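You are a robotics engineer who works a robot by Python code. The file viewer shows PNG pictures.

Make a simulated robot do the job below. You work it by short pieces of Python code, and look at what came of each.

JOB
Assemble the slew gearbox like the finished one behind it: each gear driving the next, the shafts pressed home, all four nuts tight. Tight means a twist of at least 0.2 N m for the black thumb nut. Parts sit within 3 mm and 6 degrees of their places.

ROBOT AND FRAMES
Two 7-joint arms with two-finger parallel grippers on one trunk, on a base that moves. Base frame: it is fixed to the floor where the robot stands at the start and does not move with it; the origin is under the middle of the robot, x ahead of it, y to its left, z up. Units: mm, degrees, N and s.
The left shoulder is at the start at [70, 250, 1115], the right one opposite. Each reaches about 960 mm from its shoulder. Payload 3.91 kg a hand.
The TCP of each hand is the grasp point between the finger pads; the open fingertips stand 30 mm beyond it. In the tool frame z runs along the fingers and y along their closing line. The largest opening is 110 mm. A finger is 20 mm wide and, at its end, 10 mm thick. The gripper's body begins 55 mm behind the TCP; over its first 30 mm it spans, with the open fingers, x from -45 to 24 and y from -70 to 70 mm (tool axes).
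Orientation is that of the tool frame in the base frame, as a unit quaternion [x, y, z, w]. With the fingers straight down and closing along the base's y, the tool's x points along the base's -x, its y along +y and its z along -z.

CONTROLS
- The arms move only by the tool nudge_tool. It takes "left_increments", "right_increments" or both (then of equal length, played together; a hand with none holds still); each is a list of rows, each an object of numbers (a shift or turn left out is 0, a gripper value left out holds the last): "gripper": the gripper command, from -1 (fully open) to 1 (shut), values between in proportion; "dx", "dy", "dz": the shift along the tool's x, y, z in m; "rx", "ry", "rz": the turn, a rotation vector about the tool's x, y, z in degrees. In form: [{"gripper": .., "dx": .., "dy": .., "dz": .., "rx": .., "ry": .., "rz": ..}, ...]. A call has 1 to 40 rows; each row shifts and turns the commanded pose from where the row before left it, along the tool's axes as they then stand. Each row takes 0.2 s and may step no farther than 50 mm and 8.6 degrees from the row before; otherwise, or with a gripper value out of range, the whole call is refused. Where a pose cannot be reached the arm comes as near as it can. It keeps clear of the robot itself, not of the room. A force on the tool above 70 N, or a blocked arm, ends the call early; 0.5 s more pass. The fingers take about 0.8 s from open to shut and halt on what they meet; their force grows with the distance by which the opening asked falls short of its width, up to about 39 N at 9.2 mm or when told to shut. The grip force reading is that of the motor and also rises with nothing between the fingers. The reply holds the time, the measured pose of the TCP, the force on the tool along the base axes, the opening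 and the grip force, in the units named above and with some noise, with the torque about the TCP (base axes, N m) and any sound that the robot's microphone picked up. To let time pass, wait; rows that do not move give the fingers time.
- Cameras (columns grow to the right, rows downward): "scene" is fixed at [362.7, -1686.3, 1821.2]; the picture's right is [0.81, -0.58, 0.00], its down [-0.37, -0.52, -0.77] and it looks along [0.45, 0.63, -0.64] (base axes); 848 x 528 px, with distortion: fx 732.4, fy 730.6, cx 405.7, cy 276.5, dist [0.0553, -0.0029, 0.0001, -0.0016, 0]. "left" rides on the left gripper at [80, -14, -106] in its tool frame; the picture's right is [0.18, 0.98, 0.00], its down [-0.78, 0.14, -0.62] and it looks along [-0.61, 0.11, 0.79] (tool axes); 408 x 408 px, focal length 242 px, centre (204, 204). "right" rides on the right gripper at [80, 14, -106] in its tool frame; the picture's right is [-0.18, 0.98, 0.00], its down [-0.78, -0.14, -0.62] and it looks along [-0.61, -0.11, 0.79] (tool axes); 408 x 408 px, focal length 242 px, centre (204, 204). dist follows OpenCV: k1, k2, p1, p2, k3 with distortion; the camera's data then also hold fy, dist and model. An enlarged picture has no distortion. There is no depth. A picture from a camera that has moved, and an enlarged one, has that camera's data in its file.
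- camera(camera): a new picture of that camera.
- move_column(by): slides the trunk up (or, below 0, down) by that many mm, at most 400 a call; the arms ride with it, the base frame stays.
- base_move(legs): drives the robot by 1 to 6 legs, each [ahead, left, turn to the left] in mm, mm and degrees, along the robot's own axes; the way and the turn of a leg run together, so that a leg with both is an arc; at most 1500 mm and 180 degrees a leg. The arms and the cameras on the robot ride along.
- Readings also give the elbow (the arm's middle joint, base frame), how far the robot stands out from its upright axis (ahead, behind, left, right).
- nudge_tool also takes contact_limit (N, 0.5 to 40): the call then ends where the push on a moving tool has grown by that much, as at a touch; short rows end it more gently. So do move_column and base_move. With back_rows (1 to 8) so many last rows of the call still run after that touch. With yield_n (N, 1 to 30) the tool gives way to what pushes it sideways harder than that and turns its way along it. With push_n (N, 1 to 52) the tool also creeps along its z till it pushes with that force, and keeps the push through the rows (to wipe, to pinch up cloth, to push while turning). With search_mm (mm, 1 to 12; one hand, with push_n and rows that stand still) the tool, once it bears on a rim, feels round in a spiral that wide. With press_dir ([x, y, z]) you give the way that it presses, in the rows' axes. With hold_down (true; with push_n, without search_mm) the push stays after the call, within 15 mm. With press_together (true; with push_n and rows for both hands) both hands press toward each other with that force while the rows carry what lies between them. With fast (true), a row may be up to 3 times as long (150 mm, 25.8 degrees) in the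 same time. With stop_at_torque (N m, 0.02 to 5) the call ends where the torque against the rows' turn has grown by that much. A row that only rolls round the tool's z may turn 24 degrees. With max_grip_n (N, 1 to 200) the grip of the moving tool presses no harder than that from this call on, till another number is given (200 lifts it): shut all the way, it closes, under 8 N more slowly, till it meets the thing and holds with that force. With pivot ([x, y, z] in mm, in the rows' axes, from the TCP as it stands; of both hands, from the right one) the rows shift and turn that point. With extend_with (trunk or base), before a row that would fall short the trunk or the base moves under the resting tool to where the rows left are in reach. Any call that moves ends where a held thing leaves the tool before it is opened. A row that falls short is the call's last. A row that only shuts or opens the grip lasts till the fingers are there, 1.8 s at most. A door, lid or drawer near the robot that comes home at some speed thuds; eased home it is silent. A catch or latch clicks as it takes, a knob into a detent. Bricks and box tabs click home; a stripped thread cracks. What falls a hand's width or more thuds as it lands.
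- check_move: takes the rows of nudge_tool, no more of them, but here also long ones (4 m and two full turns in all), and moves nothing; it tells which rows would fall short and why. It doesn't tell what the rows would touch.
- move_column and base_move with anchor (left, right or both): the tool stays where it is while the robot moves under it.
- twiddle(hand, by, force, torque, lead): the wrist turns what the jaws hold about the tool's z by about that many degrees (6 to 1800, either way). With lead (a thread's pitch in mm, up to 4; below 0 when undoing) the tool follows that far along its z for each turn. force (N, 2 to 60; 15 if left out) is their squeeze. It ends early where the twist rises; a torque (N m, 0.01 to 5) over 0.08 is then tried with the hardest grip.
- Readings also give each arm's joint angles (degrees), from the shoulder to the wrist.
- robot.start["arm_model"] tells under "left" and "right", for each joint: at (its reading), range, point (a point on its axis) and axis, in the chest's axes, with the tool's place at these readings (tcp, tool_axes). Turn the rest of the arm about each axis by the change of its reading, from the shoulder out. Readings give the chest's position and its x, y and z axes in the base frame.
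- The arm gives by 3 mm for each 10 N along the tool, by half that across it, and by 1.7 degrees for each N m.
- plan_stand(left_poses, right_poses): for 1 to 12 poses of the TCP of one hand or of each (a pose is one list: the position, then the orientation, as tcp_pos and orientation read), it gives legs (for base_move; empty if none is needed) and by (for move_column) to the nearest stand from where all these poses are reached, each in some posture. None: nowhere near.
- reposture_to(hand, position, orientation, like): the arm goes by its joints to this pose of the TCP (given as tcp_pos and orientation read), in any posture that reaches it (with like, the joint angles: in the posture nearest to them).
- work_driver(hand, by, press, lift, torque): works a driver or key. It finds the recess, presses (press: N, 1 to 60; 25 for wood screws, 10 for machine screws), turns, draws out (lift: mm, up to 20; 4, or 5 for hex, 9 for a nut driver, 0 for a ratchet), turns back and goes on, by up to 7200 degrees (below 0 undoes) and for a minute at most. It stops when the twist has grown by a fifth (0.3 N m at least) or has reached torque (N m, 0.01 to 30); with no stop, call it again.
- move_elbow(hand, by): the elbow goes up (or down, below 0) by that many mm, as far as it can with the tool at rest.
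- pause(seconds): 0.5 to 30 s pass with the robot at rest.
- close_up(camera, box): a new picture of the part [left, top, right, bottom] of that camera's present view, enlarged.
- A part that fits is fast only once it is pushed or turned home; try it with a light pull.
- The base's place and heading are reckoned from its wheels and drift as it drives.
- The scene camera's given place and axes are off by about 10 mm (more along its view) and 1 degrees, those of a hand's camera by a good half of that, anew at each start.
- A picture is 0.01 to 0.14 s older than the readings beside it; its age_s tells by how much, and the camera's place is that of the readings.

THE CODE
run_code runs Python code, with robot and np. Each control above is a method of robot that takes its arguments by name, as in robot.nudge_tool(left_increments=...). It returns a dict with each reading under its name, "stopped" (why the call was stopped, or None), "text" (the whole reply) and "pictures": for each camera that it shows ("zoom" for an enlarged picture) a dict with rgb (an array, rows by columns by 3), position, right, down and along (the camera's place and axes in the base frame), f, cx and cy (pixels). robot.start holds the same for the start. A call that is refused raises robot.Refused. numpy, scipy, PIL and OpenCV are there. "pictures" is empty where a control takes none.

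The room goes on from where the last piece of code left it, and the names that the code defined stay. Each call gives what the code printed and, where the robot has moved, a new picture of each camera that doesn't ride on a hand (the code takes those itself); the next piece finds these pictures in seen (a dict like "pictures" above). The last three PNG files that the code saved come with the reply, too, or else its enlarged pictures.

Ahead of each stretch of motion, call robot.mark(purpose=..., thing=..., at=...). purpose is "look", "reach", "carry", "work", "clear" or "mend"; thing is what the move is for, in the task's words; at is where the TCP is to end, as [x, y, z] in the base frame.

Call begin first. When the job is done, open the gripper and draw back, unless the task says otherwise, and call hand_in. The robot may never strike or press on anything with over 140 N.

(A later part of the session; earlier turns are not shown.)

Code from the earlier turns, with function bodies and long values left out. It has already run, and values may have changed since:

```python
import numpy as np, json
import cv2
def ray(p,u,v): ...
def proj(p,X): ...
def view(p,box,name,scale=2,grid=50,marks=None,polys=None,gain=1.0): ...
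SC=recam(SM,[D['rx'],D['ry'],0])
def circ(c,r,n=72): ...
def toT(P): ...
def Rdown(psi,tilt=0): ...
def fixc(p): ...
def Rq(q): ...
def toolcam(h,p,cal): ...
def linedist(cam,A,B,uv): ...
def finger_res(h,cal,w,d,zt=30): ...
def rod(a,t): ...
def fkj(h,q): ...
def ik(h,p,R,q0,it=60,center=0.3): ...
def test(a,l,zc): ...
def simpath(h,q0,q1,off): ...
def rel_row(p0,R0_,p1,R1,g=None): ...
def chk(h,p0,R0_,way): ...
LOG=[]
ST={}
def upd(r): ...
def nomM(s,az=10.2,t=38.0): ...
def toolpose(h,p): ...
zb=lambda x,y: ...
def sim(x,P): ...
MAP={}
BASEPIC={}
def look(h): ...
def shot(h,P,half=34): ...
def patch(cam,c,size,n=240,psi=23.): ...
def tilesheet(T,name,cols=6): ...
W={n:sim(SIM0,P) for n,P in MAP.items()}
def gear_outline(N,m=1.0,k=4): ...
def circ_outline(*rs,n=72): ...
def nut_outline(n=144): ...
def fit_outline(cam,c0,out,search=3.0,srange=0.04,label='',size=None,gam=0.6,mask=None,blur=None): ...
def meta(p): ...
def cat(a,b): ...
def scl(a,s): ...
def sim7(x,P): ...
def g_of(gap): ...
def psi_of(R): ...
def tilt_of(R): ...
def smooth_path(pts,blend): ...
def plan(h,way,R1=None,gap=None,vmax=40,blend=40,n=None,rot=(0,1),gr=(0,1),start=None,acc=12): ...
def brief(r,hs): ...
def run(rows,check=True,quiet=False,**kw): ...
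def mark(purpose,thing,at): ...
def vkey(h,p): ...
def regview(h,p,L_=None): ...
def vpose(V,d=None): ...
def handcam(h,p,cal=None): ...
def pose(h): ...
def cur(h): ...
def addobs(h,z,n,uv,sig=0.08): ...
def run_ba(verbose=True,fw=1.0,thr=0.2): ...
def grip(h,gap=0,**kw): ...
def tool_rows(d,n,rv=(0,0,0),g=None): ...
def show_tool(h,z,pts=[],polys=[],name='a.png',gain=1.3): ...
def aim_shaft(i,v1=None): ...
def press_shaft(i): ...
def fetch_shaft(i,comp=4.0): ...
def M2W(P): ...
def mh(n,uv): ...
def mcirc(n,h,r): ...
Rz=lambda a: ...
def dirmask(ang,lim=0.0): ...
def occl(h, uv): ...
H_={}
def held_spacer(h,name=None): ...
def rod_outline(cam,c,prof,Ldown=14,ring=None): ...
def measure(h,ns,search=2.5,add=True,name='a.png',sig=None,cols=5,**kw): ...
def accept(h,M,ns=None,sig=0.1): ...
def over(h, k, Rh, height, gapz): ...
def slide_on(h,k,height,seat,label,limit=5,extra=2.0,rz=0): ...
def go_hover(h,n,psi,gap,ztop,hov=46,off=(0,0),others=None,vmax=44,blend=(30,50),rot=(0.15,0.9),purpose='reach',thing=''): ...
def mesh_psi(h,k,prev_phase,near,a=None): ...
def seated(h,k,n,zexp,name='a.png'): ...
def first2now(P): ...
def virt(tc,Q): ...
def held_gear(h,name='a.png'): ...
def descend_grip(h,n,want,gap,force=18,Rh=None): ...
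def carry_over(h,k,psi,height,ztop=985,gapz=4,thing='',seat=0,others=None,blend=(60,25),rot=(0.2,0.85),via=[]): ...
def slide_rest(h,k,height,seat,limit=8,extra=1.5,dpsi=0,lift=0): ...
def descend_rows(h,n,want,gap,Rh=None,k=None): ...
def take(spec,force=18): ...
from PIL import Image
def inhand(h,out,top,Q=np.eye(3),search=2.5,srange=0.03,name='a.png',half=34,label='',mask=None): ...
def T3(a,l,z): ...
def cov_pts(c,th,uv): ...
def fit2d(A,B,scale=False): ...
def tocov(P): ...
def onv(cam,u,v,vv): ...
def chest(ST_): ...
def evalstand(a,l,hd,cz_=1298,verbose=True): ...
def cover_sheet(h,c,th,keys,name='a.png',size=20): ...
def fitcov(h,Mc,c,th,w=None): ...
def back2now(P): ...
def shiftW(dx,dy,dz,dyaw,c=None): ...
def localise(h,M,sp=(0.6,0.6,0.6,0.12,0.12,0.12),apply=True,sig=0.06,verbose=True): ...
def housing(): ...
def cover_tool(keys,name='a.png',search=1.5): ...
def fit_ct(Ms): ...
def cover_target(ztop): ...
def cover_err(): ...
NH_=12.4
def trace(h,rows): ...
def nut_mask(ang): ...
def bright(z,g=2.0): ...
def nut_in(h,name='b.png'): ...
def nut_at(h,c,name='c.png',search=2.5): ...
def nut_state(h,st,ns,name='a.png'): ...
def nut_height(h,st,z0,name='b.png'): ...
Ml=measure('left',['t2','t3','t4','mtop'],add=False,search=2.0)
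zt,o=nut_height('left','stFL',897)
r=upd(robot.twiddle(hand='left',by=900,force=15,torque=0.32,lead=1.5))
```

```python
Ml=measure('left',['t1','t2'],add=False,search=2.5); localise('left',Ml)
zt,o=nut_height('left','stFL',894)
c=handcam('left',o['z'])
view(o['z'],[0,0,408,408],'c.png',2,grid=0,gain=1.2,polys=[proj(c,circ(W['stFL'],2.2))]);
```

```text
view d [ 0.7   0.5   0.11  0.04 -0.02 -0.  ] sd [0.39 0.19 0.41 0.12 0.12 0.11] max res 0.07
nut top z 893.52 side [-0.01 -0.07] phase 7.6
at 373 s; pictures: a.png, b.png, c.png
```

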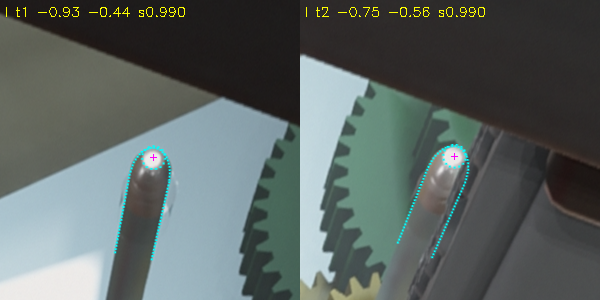

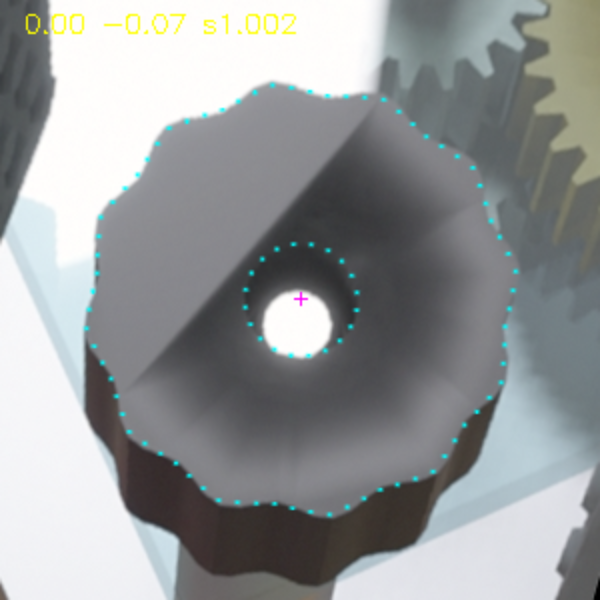

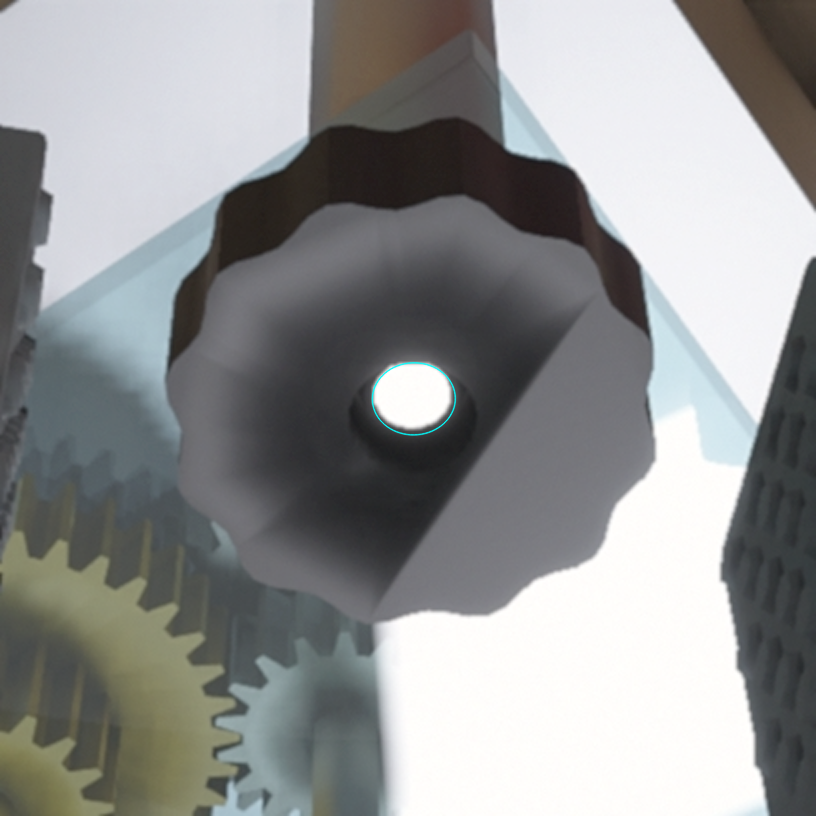

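```python
pl,Rl=pose('left'); LP=T3(390,-400,985)
rl=plan('left',[[pl[0],pl[1],975],LP],Rdown(60),blend=35,rot=(0.15,1),vmax=42,acc=9)
p,R=pose('right'); Rh=Rdown(-53); tg=W['stBR']+[0,0,4+NH_]-Rh@H_['right']['top']
way=[[p[0],p[1],882],T3(505,-1080,892),np.r_[(tg+T3(-25,-70,0))[:2],962],[tg[0],tg[1],962],tg]
rr=plan('right',way,Rh,blend=[30,60,40,22],vmax=40,acc=8)
a_=trace('right',rr); print(np.c_[[toT(q) for q in a_],a_[:,2]].round().tolist())
mark('carry','black thumb nut',tg-[0,0,9])
r=run({'right':rr,'left':rl})
Image.fromarray(BASEPIC['right']['rgb']).resize((816,816),Image.LANCZOS).save('c.png')
o=nut_state('right','stBR',['stFR','t2','t3','t4'])
```

```text
[[458.0, -1240.0, 843.0], [458.0, -1239.0, 858.0], [461.0, -1229.0, 878.0], [469.0, -1201.0, 884.0], [480.0, -1164.0, 887.0], [491.0, -1128.0, 889.0], [503.0, -1092.0, 894.0], [516.0, -1057.0, 903.0], [530.0, -1023.0, 915.0], [545.0, -990.0, 929.0], [559.0, -958.0, 942.0], [574.0, -924.0, 955.0], [588.0, -889.0, 961.0], [598.0, -861.0, 962.0], [605.0, -842.0, 953.0], [606.0, -839.0, 938.0], [606.0, -839.0, 930.0]]
t=378.2 stopped=None
 right: F=[-0.3, 0.3, -0.1] T=[0.04, -0.02, 0.01] gap=24.6 gf=15.6 q=[73.6, 27.5, -100.5, 112.7, -110.8, 79.5, -0.8] el=[1085.4, -840.8, 1196.5]
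 left: F=[0.2, -0.5, -0.2] T=[0.04, 0.0, 0.02] gap=38.7 gf=0.1 q=[66.4, 90.8, -90.9, 131.6, -106.5, 71.3, -114.8] el=[163.6, -202.5, 1296.7]
 extra: {"left joints allow a turn about the tool's z of": [50.0, -280.0], "right joints allow a turn about the tool's z of": [190.0, -170.0]}
  right pose [ 884.22 -535.75  929.63] psi -53.00 tilt [-0.   -0.15]
  left pose [ 516.46 -216.19  983.06] psi 59.48 tilt [ 0.27 -0.32]
skip t2
view d [ 0.74  0.86  0.19 -0.04 -0.01 -0.03] sd [0.11 0.14 0.28 0.12 0.12 0.06] max res 0.2
in hand [-0.9  -0.01 22.34] 14.1 nut top - stud top [-0.46  0.94 15.82] z 907.49 tcp [ 884.96 -534.89  929.83]
at 378 s; pictures: scene, c.png, a.png, b.png
```

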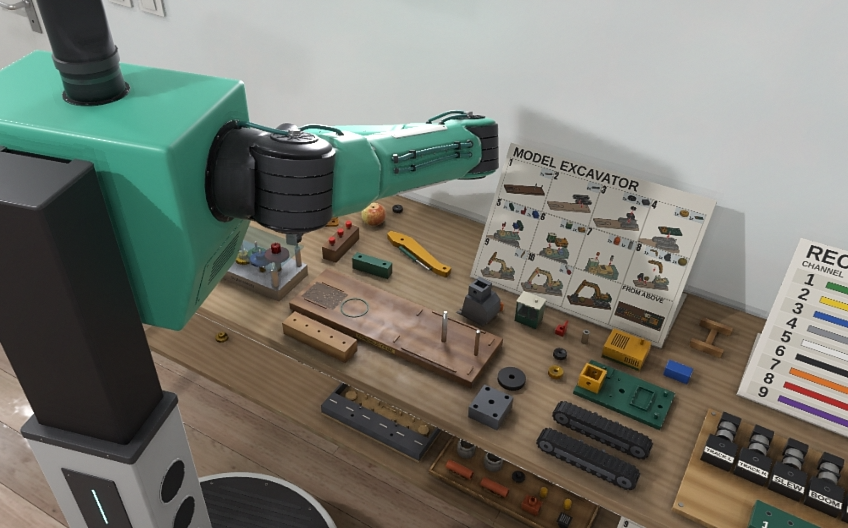

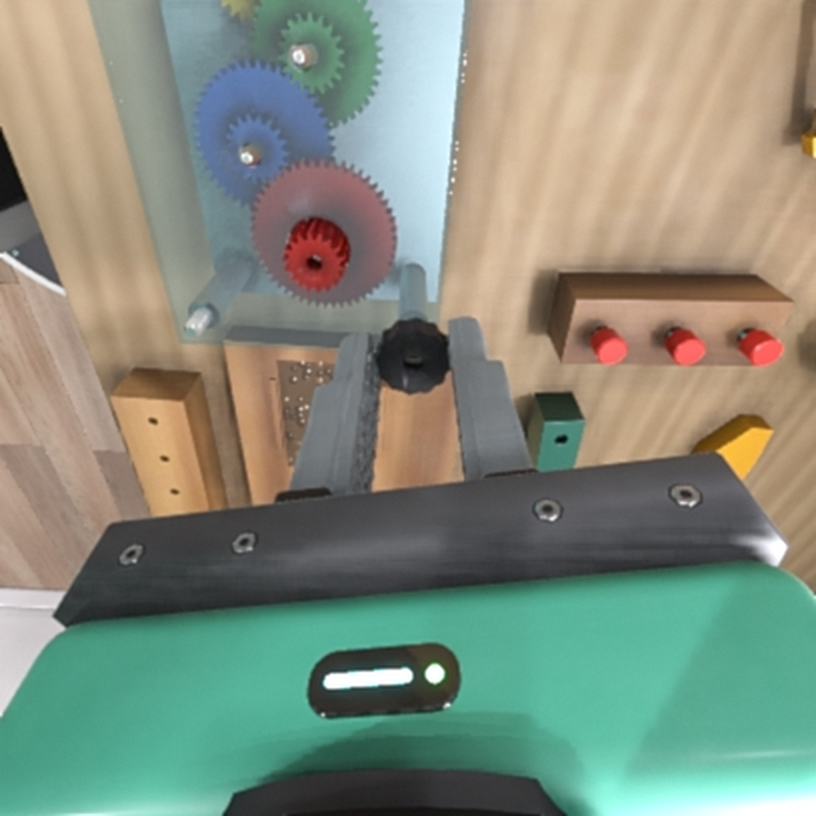

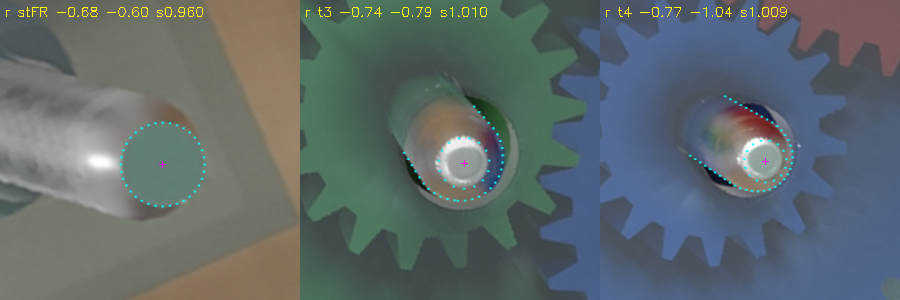

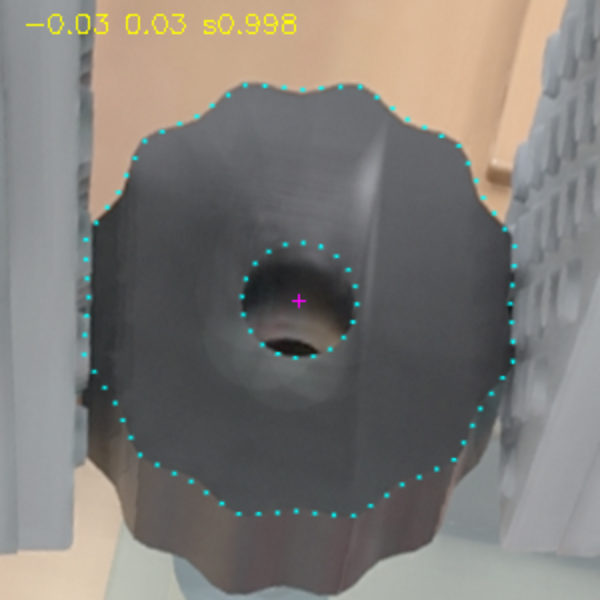

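```python
def set_nut(h,st,ns):
    p,R=cur(h); e=W[st]-(p+R@H_[h]['top']); dz=e[2]+5.0
    rows=tool_rows(R.T@np.r_[e[:2],-1.0],1)+tool_rows(R.T@[0,0,dz+1.0],7)
    r=run({h:rows},check=False,contact_limit=4)
    return nut_state(h,st,ns)
o=set_nut('right','stBR',['stFR','t3','t4'])
```

```text
t=380.3 stopped=stopped in row 8 (right hand): the force on the tool changed by as much as was asked; the commanded pose now lies on the row's line, as far along as the tool got
 right: F=[-1.9, 0.8, -1.2] T=[-0.01, 0.07, 0.02] gap=24.6 gf=15.2 q=[72.8, 27.6, -101.0, 112.1, -111.6, 78.7, -1.2] el=[1077.8, -843.4, 1195.3]
 extra: {"right joints allow a turn about the tool's z of": [200.0, -180.0], 'stopped in row 8 (right hand)': "the force on the tool changed by as much as was asked; the commanded pose now lies on the row's line, as far along as the tool got"}
  right pose [ 885.2  -536.71  921.  ] psi -53.02 tilt [-0.23 -0.18]
view d [ 0.53  0.59 -0.71 -0.03 -0.04  0.03] sd [0.1  0.13 0.28 0.12 0.12 0.07] max res 0.23
in hand [-0.61  0.02 22.34] 13.9 nut top - stud top [ 0.09 -0.05  6.29] z 897.96 tcp [ 885.73 -536.12  920.29]
at 380 s; pictures: scene, a.png, b.png
```

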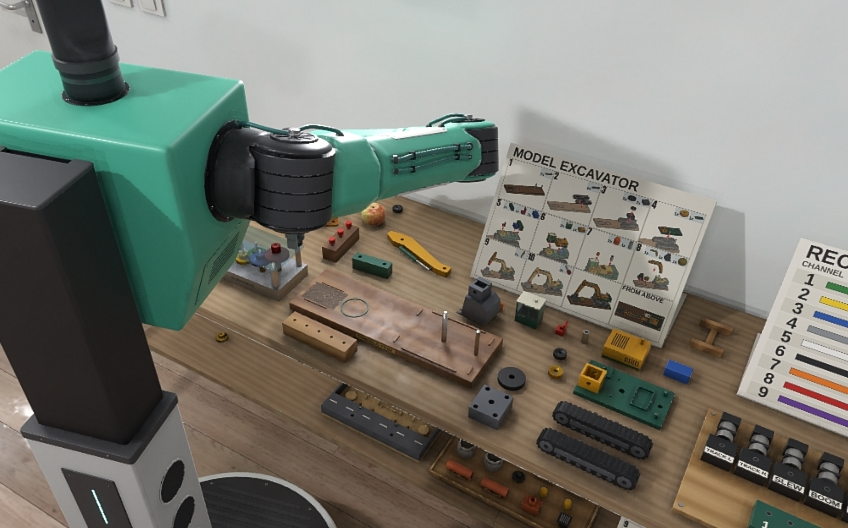

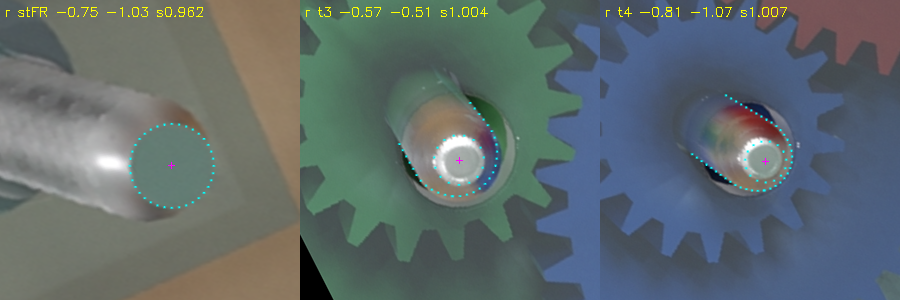

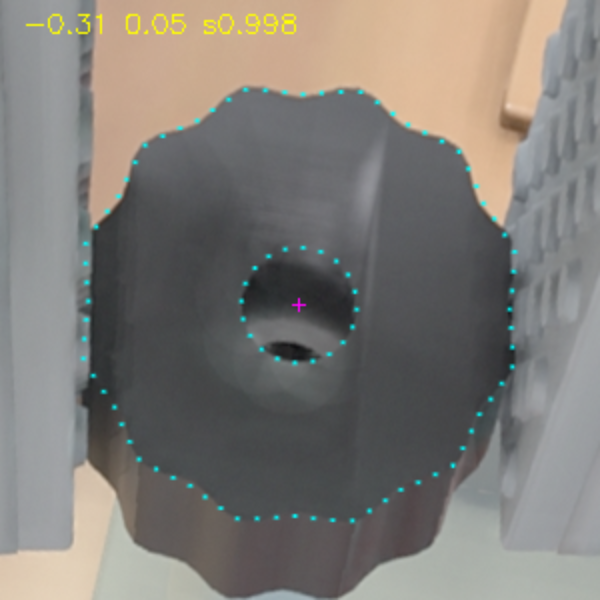

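```python
mark('work','black thumb nut',cur('right')[0]-[0,0,4.5])
r=upd(robot.twiddle(hand='right',by=1800,force=20,torque=0.32,lead=1.5)); print(brief(r,['right']))
look('right'); print(cur('right')[0],psi_of(cur('right')[1]))
Image.fromarray(BASEPIC['right']['rgb']).resize((816,816),Image.LANCZOS).save('c.png')
```

```text
t=446.0 stopped=None
 right: F=[0.3, 0.4, -0.3] T=[-0.02, 0.0, 0.01] gap=38.8 gf=0.1 q=[35.8, 21.8, -58.8, 112.0, -135.6, 108.3, 159.0] el=[965.9, -889.9, 1005.1]
 extra: {'left_mean force': [0.18, -0.03, 0.02], 'right_mean force': [-0.16, 0.05, 0.12], 'fingers rolled': 1260.0, 'strokes': 8}
[ 886.07 -536.99  916.39] 126.41083611042377
at 446 s; pictures: scene, c.png
```

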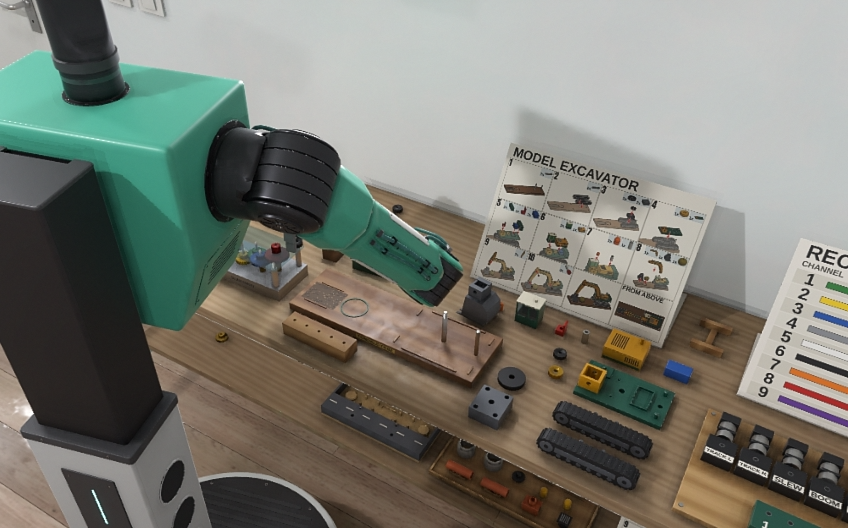

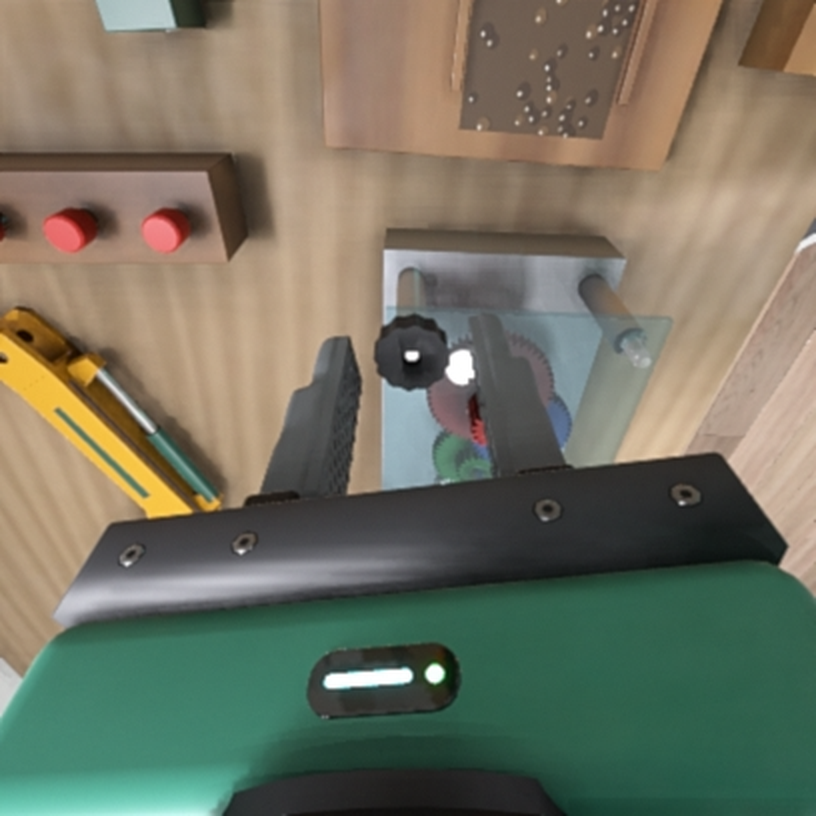

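```python
print(LOG[-1]['text'][-300:])
Ml=measure('right',['stFR'],add=False,search=2.5); localise('right',Ml)
zt,o=nut_height('right','stBR',894)
c=handcam('right',o['z'])
view(o['z'],[0,0,408,408],'c.png',2,grid=0,gain=1.8,polys=[proj(c,circ(W['stBR'],2.2))]);
print(toT(ST['right_elbow']))
```

```text
05.1]
trunk travel left (down, up): [-738.0, 202.0]
robot x, y, heading: [495.8, -765.2, 37.7]
stands out: [506.0, 290.0, 725.0, 460.0]
chest position: [497.7, -763.4, 1302.8]
chest axes: [[0.7915, 0.6112, -0.0026], [-0.6112, 0.7915, -0.0013], [0.0012, 0.0026, 1.0]]
fingers rolled: 1260.0
strokes: 8
view d [-0.32  0.77  0.5   0.    0.03 -0.04] sd [0.42 0.23 0.51 0.12 0.12 0.12] max res 0.02
nut top z 894.52 side [0.17 0.09] phase 21.6
[  541.4  -1196.56]
at 446 s; pictures: a.png, b.png, c.png
```

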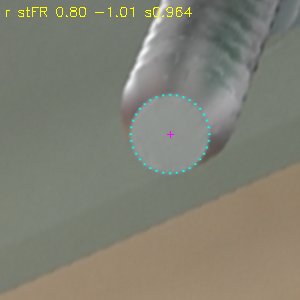

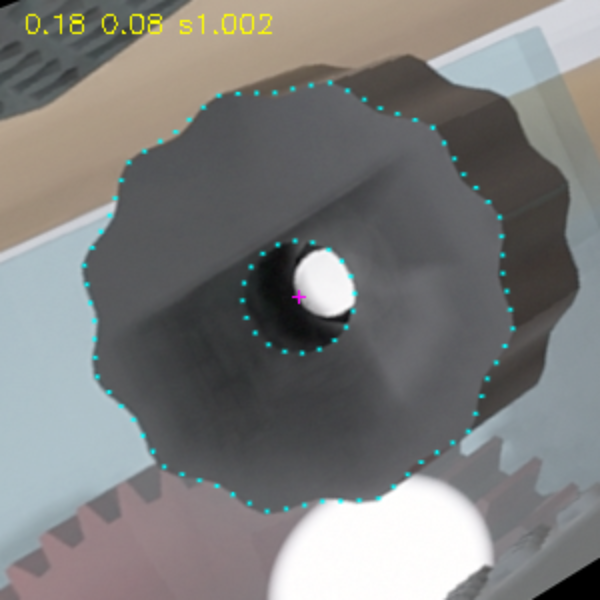

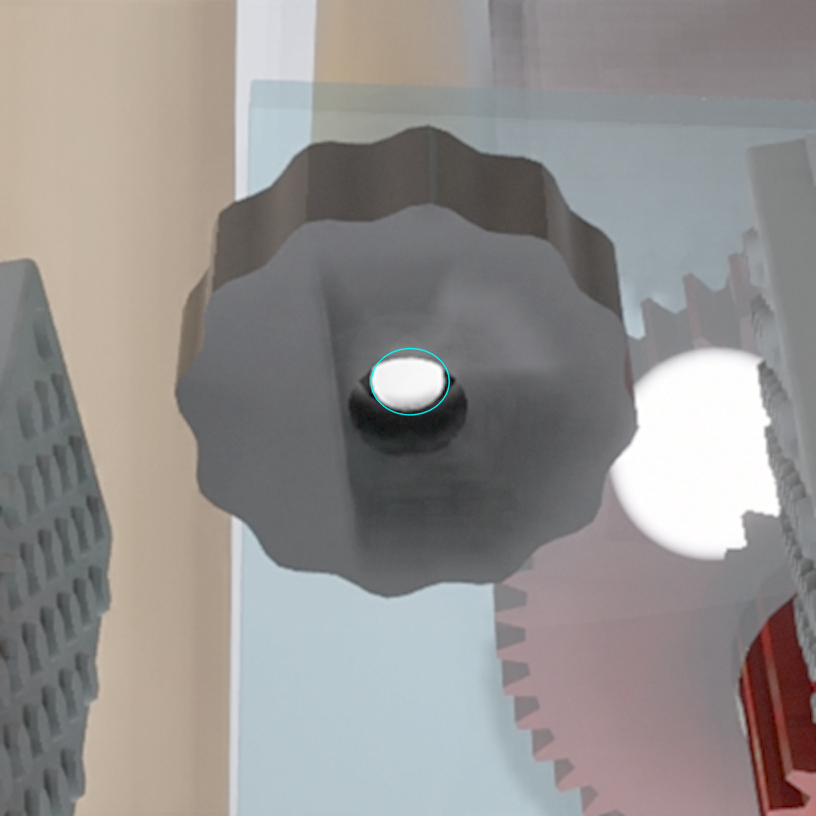

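```python
mark('work','black thumb nut',cur('right')[0]-[0,0,0.5])
rows=tool_rows([0,0,0],12,rv=(0,0,-270))
print(robot.check_move(right_increments=rows)['text'])
r=run({'right':rows},check=False)
print(toT(ST['right_elbow']))
```

```text
every row is in reach
t=448.9 stopped=None
 right: F=[0.1, 0.5, -0.6] T=[0.01, -0.02, -0.01] gap=38.8 gf=0.0 q=[73.2, 27.9, -101.7, 112.2, -111.4, 77.3, -91.0] el=[1082.6, -845.0, 1195.0]
 extra: {"right joints allow a turn about the tool's z of": [290.0, -80.0]}
  right pose [ 885.56 -538.37  916.89] psi 36.64 tilt [-0.73  0.33]
[  666.37 -1200.83]
at 449 s; pictures: scene
```

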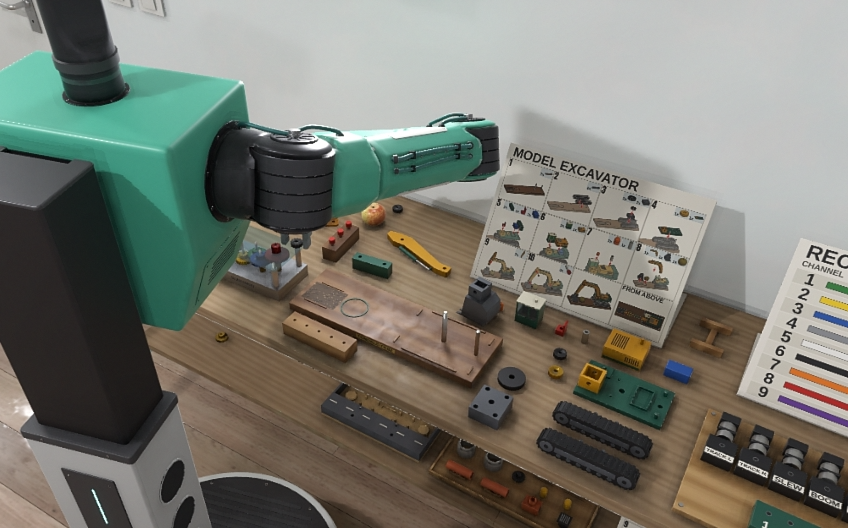

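```python
Ml=measure('right',['stFR','t4'],add=False,search=3.0); localise('right',Ml)
p,R=cur('right'); print(R.T@(np.r_[W['stBR'][:2],894.6]-p),tilt_of(R))
zt,o=nut_height('right','stBR',894.6)
Image.fromarray(BASEPIC['right']['rgb']).resize((816,816),Image.LANCZOS).save('c.png')
```

```text
view d [ 0.09  2.15  0.22  0.03  0.   -0.19] sd [0.08 0.14 0.31 0.12 0.12 0.08] max res 0.04
[-0.15 -0.79 22.51] [-0.73  0.36]
nut top z 895.10 side [ 0.03 -0.05] phase 22.7
at 449 s; pictures: a.png, b.png, c.png
```

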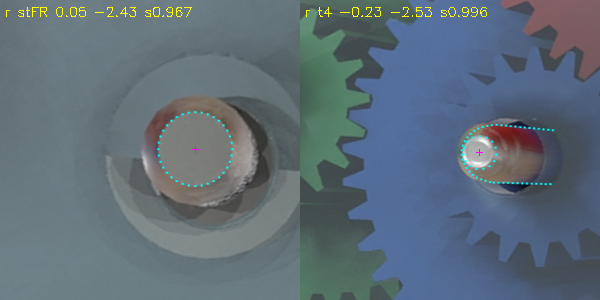

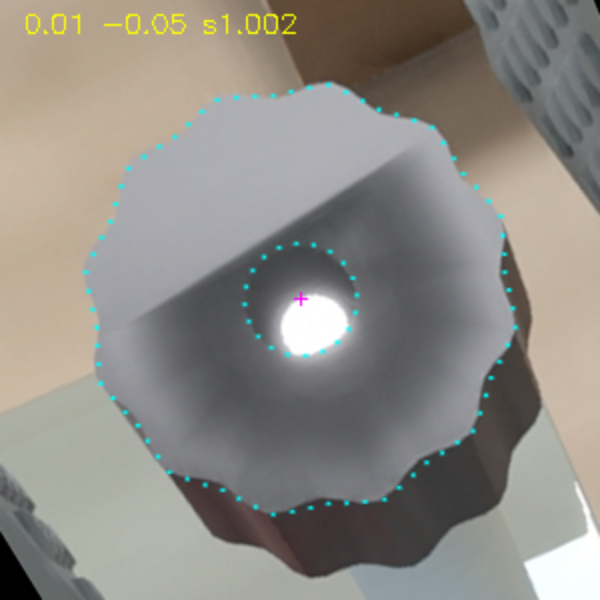

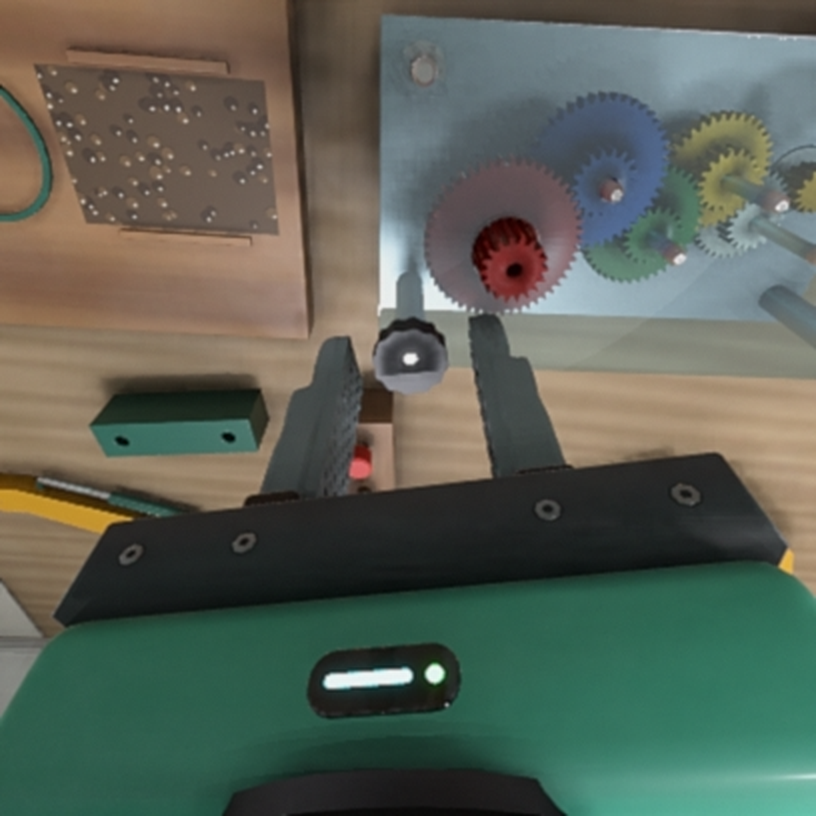

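```python
r=upd(robot.twiddle(hand='right',by=900,force=20,torque=0.32,lead=1.0)); print(brief(r,['right']))
look('right'); print(cur('right')[0],psi_of(cur('right')[1]))
def visible(h,ns):
    cam=handcam(h,BASEPIC[h]); out=[]
    for n in ns:
        uv=proj(cam,W[n])
        if uv.min()>12 and uv.max()<396 and not occl(h,uv) and not (uv[1]>150 and 125<uv[0]<290): out.append(n)
    return out
ns=visible('right',['stFR','stBL','t1','t2','t3','t4']); print(ns)
if ns: Ml=measure('right',ns,add=False,search=3.0); localise('right',Ml,sp=(1,1,.6,.12,.12,.2))
zt,o=nut_height('right','stBR',894)
Image.fromarray(BASEPIC['right']['rgb']).resize((816,816),Image.LANCZOS).save('c.png')
```

```text
t=466.5 stopped=the twist at the wrist rose to the torque asked for
 right: F=[-0.5, -0.5, -0.1] T=[0.02, 0.0, 0.02] gap=39.3 gf=0.1 q=[44.1, 25.6, -68.3, 112.2, -128.6, 101.7, 116.1] el=[1006.5, -887.7, 1042.0]
 extra: {'left_mean force': [-0.03, -0.27, 0.16], 'right_mean force': [-0.39, 0.16, -0.29], 'fingers rolled': 176.0, 'strokes': 3}
[ 886.24 -538.02  916.97] 175.52261851159113
[]
nut top z 893.44 side [-0.27 -1.06] phase 11.2
at 467 s; pictures: scene, b.png, c.png
```

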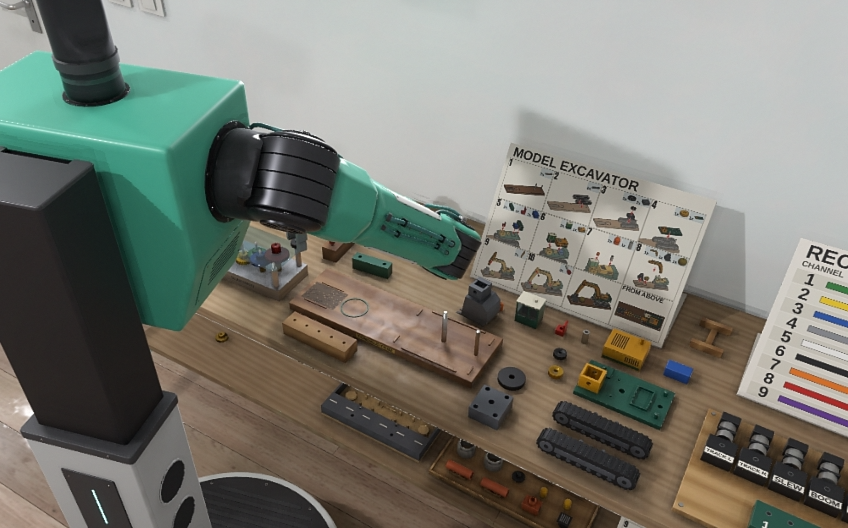

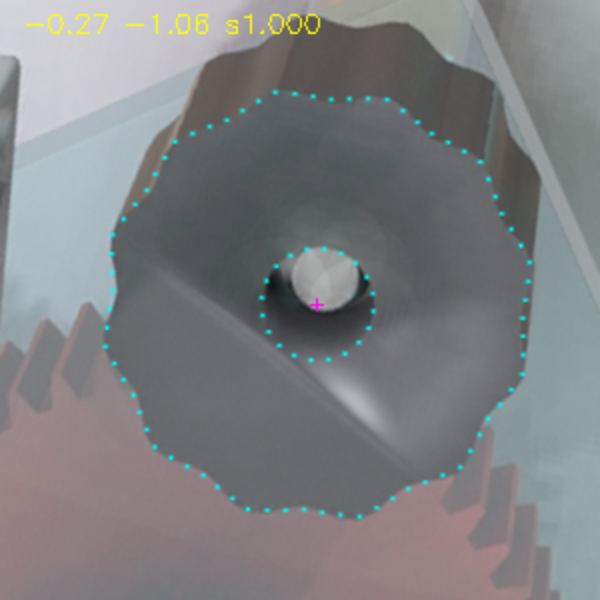

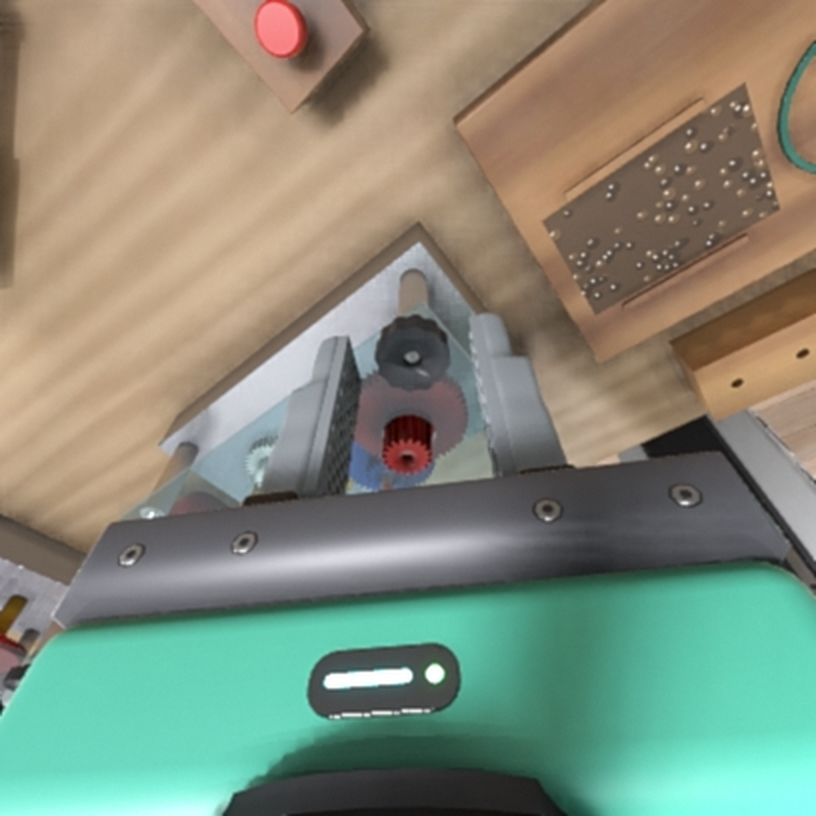

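```python
T=[]
for n in('n4','n3'):
    img,to3,to2=patch(SC,MAP[n]-[0,0,3],240,720,psi=23.); img=np.ascontiguousarray(img)
    for r_ in(20,31,45): cv2.polylines(img,[(to2(circ(MAP[n]-[0,0,3],r_))*16).astype(np.int32)],False,(0,255,255),1,cv2.LINE_AA,4)
    T.append(img)
Image.fromarray(np.hstack(T)).save('a.png')
cp,cR=chest(ST)
for n,ps in(('n4',(-48.6,-18.6,11.4)),('n3',(-59.2,-29.2,0.8,30.8))):
    for s in ps: 
        q,err,m,el=ik('right',cR.T@(W[n]+[0,0,21]-cp),cR.T@Rdown(s),np.array([70,30,-95,90,-110,80,-90.])); print(n,s,q.round(),round(err,1),round(m),toT(cR@el+cp))
```

```text
n4 -48.6 [ 35.  88. -78.  93. -95.  47. -87.] 0.0 51 [  410.33 -1501.31]
n4 -18.6 [  36.   88.  -79.   93.  -95.   47. -117.] 0.0 51 [  410.48 -1501.27]
n4 11.4 [  37.   88.  -80.   93.  -95.   47. -147.] 0.0 25 [  410.66 -1501.23]
n3 -59.2 [ 68.  14. -91.  39. -99.  70. -56.] 0.0 37 [  659.05 -1106.4 ]
n3 -29.2 [ 68.  14. -92.  39. -98.  69. -86.] 0.0 37 [  659.28 -1106.29]
n3 0.8 [  69.   14.  -92.   39.  -98.   69. -116.] 0.0 37 [  659.76 -1106.08]
n3 30.8 [  69.   14.  -94.   39.  -96.   69. -146.] 0.0 26 [  660.63 -1105.69]
at 467 s; pictures: a.png
```

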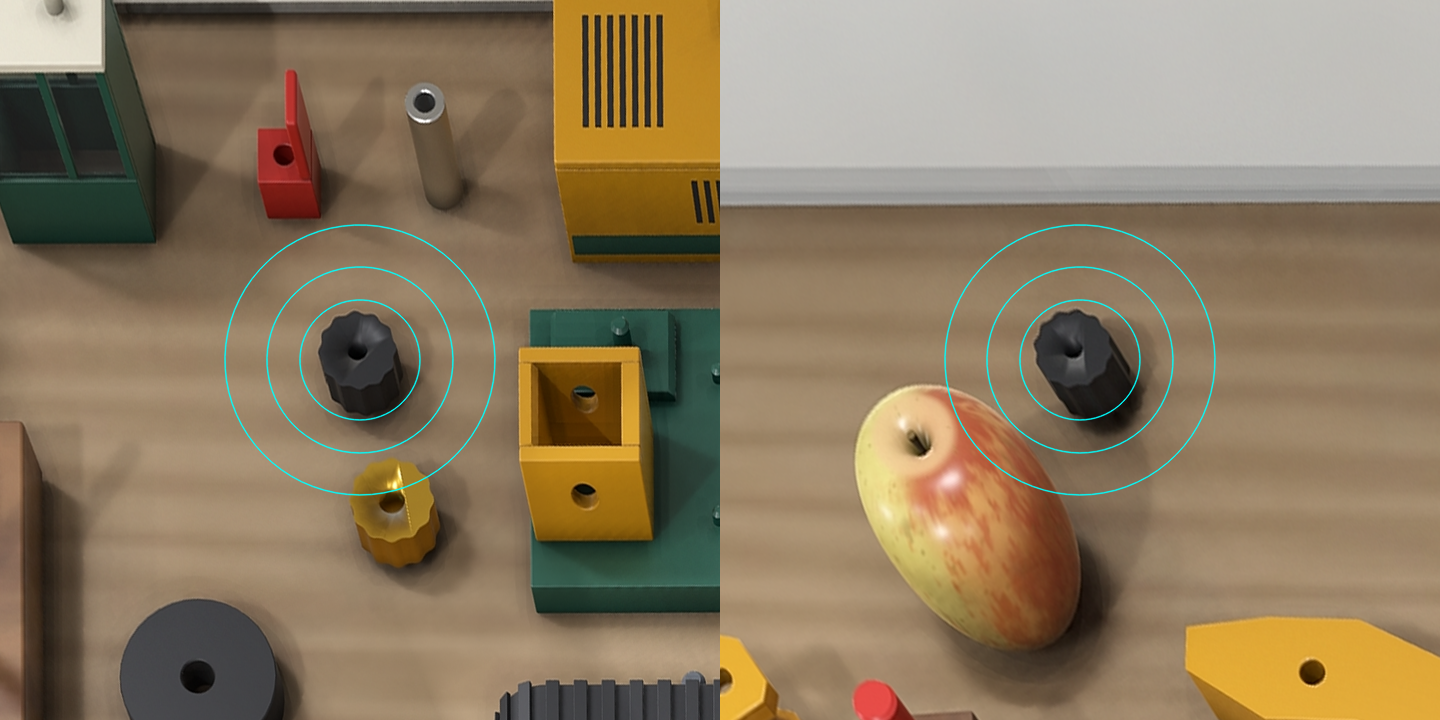

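```python
p,R=pose('right'); tg=W['n4']+[0,0,46]
rr=plan('right',[[p[0],p[1],965],[tg[0],tg[1],958],tg],Rdown(-18.6),gap=39,blend=[30,55],rot=(0.03,0.88),vmax=42,acc=9)
print(len(rr),sum(x['rz'] for x in rr))
mark('reach','black thumb nut',W['n4']+[0,0,21])
r=run({'right':rr})
o2=nut_at('right',W['n4'],search=4); print(o2['d'],o2['phase'],o2['scale'])
Image.fromarray(BASEPIC['right']['rgb']).resize((816,816),Image.LANCZOS).save('b.png')
```

```text
34 -165.87639491025024
t=474.4 stopped=None
 right: F=[-0.6, -0.7, -0.1] T=[-0.05, -0.01, 0.0] gap=38.1 gf=0.0 q=[42.0, 90.9, -82.8, 96.7, -94.9, 49.0, -116.0] el=[960.1, -1230.5, 1293.2]
 extra: {"right joints allow a turn about the tool's z of": [280.0, -50.0]}
  right pose [ 1171.1  -1044.76   858.21] psi -18.62 tilt [0.22 0.24]
[-0.47  2.24  0.  ] 26.299085999488003 0.9893190764968823
at 474 s; pictures: scene, c.png, b.png
```

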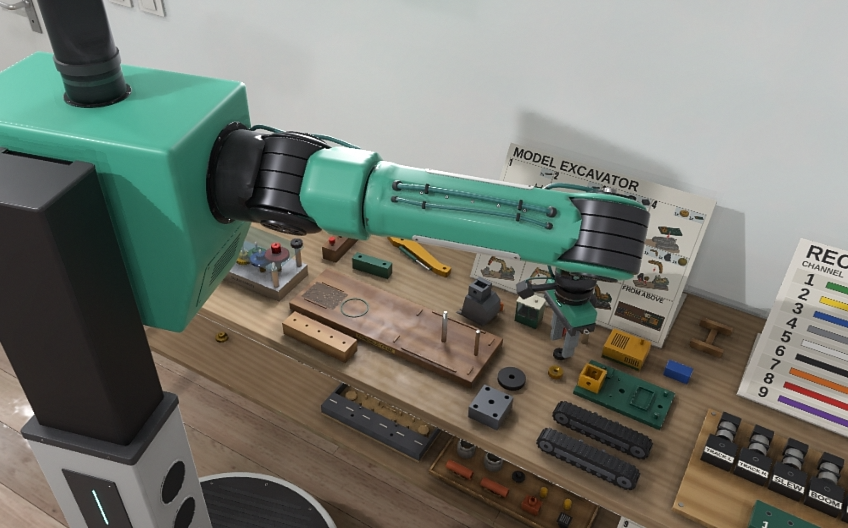

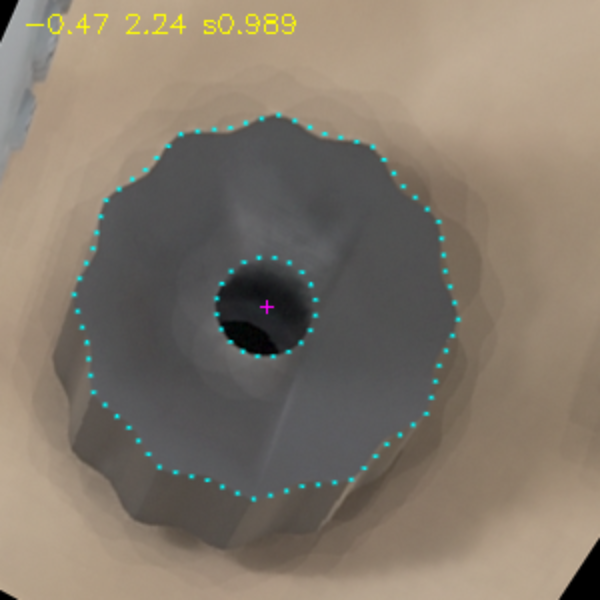

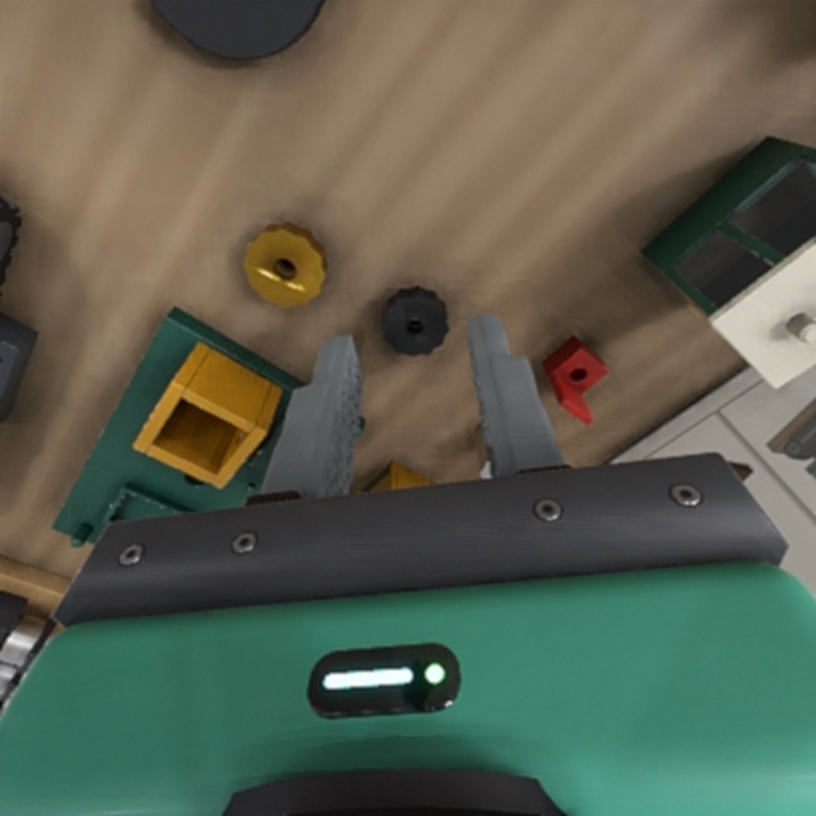

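```python
def grab_nut(h,n,psi):
    o2=nut_at(h,np.r_[W[n][:2],812.5],search=4,name=None); print(o2['d'],o2['scale']); W[n]=o2['c'].copy()
    r=run({h:descend_rows(h,n,[0,0,20.7],38,Rdown(psi))},check=False); assert not r['stopped']
    o2=nut_at(h,W[n],name=None); pa,Ra=cur(h); print('nut in tool',Ra.T@(o2['c']-pa))
    r=run({h:[dict(gripper=1.0)]},check=False,max_grip_n=18)
    p,R=cur(h); H_[h]=dict(n=n,top=np.array([0,0,((Ra.T@(W[n]-pa))[2]+(R.T@(W[n]-p))[2])/2]))
    o2=nut_in(h,'c.png'); print(o2['tool'],o2['phase']); H_[h]['top']=o2['tool']
grab_nut('right','n4',-18.7)
```

```text
[0.29 1.87 0.  ] 0.997997390772166
right move [  0.36   1.08 -25.01]
t=475.4 stopped=None
 right: F=[-0.5, 0.3, -0.4] T=[0.01, -0.01, 0.01] gap=38.1 gf=0.0 q=[40.6, 88.2, -83.6, 94.0, -95.7, 47.4, -115.7] el=[966.8, -1222.8, 1277.8]
 extra: {"right joints allow a turn about the tool's z of": [280.0, -50.0]}
  right pose [ 1171.33 -1046.02   834.15] psi -18.73 tilt [-0.23 -0.1 ]
nut in tool [-0.63 -0.14 21.65]
t=476.3 stopped=None
 right: F=[-0.6, -0.2, 0.1] T=[0.01, 0.01, -0.01] gap=24.8 gf=11.2 q=[40.6, 88.1, -83.5, 93.8, -95.5, 47.7, -115.9] el=[966.8, -1222.8, 1277.8]
 extra: {'left_mean force': [-0.17, -0.04, 0.1], 'right_mean force': [0.18, -0.1, -0.05], "right joints allow a turn about the tool's z of": [280.0, -50.0]}
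  right pose [ 1171.7  -1044.91   833.35] psi -18.72 tilt [-0.34 -0.24]
[-0.79 -0.07 21.25] 14.957884331308334
at 476 s; pictures: scene, c.png
```

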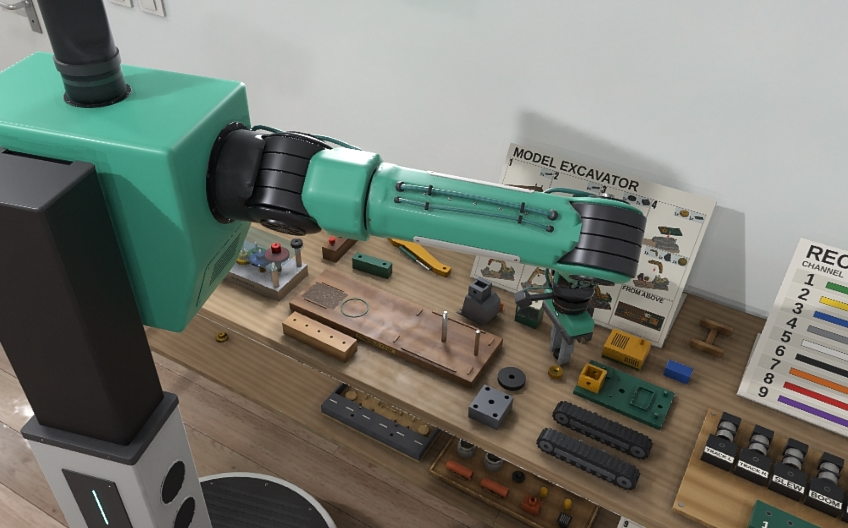

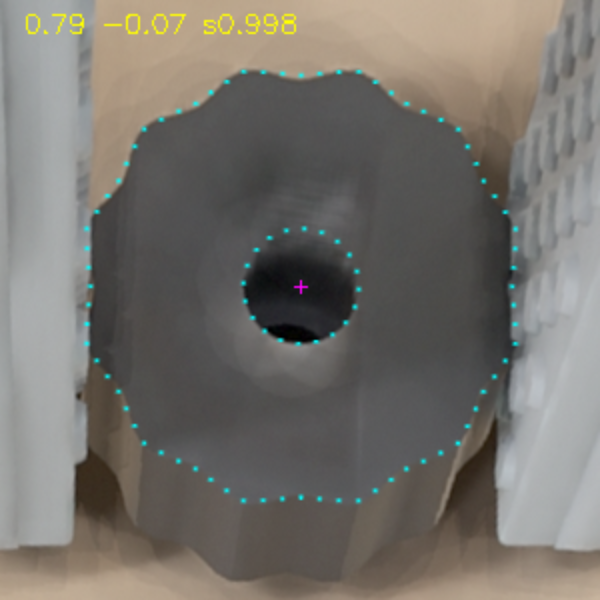

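```python
p,R=pose('right'); Rh=Rdown(42); tg=W['stFR']+[0,0,4+NH_]-Rh@H_['right']['top']
rr=plan('right',[[p[0],p[1],962],[tg[0],tg[1],966],tg],Rh,blend=[45,24],rot=(0.15,0.9),vmax=44,acc=9)
a_=trace('right',rr); print(np.c_[[toT(q) for q in a_],a_[:,2]].round().tolist())
mark('carry','black thumb nut',tg-[0,0,9])
r=run({'right':rr})
Image.fromarray(BASEPIC['right']['rgb']).resize((816,816),Image.LANCZOS).save('c.png')
ns=visible('right',['t1','t2','t3','t4','mtop']); print(ns)
o=nut_state('right','stFR',ns)
```

```text
[[670.0, -1420.0, 842.0], [670.0, -1420.0, 860.0], [670.0, -1420.0, 886.0], [670.0, -1420.0, 921.0], [665.0, -1400.0, 957.0], [655.0, -1359.0, 962.0], [645.0, -1318.0, 963.0], [634.0, -1276.0, 963.0], [624.0, -1234.0, 963.0], [613.0, -1193.0, 964.0], [603.0, -1151.0, 964.0], [592.0, -1109.0, 964.0], [582.0, -1067.0, 964.0], [571.0, -1026.0, 965.0], [561.0, -984.0, 965.0], [550.0, -942.0, 965.0], [540.0, -901.0, 966.0], [531.0, -866.0, 966.0], [526.0, -845.0, 955.0], [525.0, -842.0, 938.0], [525.0, -842.0, 929.0]]
t=481.5 stopped=None
 right: F=[-0.2, -0.7, -0.1] T=[0.02, -0.02, 0.0] gap=24.7 gf=15.3 q=[55.3, 26.2, -86.3, 122.5, -123.1, 96.0, -90.8] el=[1040.2, -862.6, 1091.4]
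 extra: {"right joints allow a turn about the tool's z of": [280.0, -90.0]}
  right pose [ 812.4 -570.1  930.3] psi 41.95 tilt [0.08 0.24]
['t2', 't3', 'mtop']
view d [-0.36  0.94  0.43 -0.27 -0.01  0.09] sd [0.29 0.37 0.44 0.12 0.11 0.11] max res 0.21
in hand [-0.65  0.08 21.25] 14.2 nut top - stud top [-0.54  0.71 17.78] z 909.48 tcp [ 812.05 -569.16  930.73]
at 482 s; pictures: scene, c.png, a.png, b.png
```

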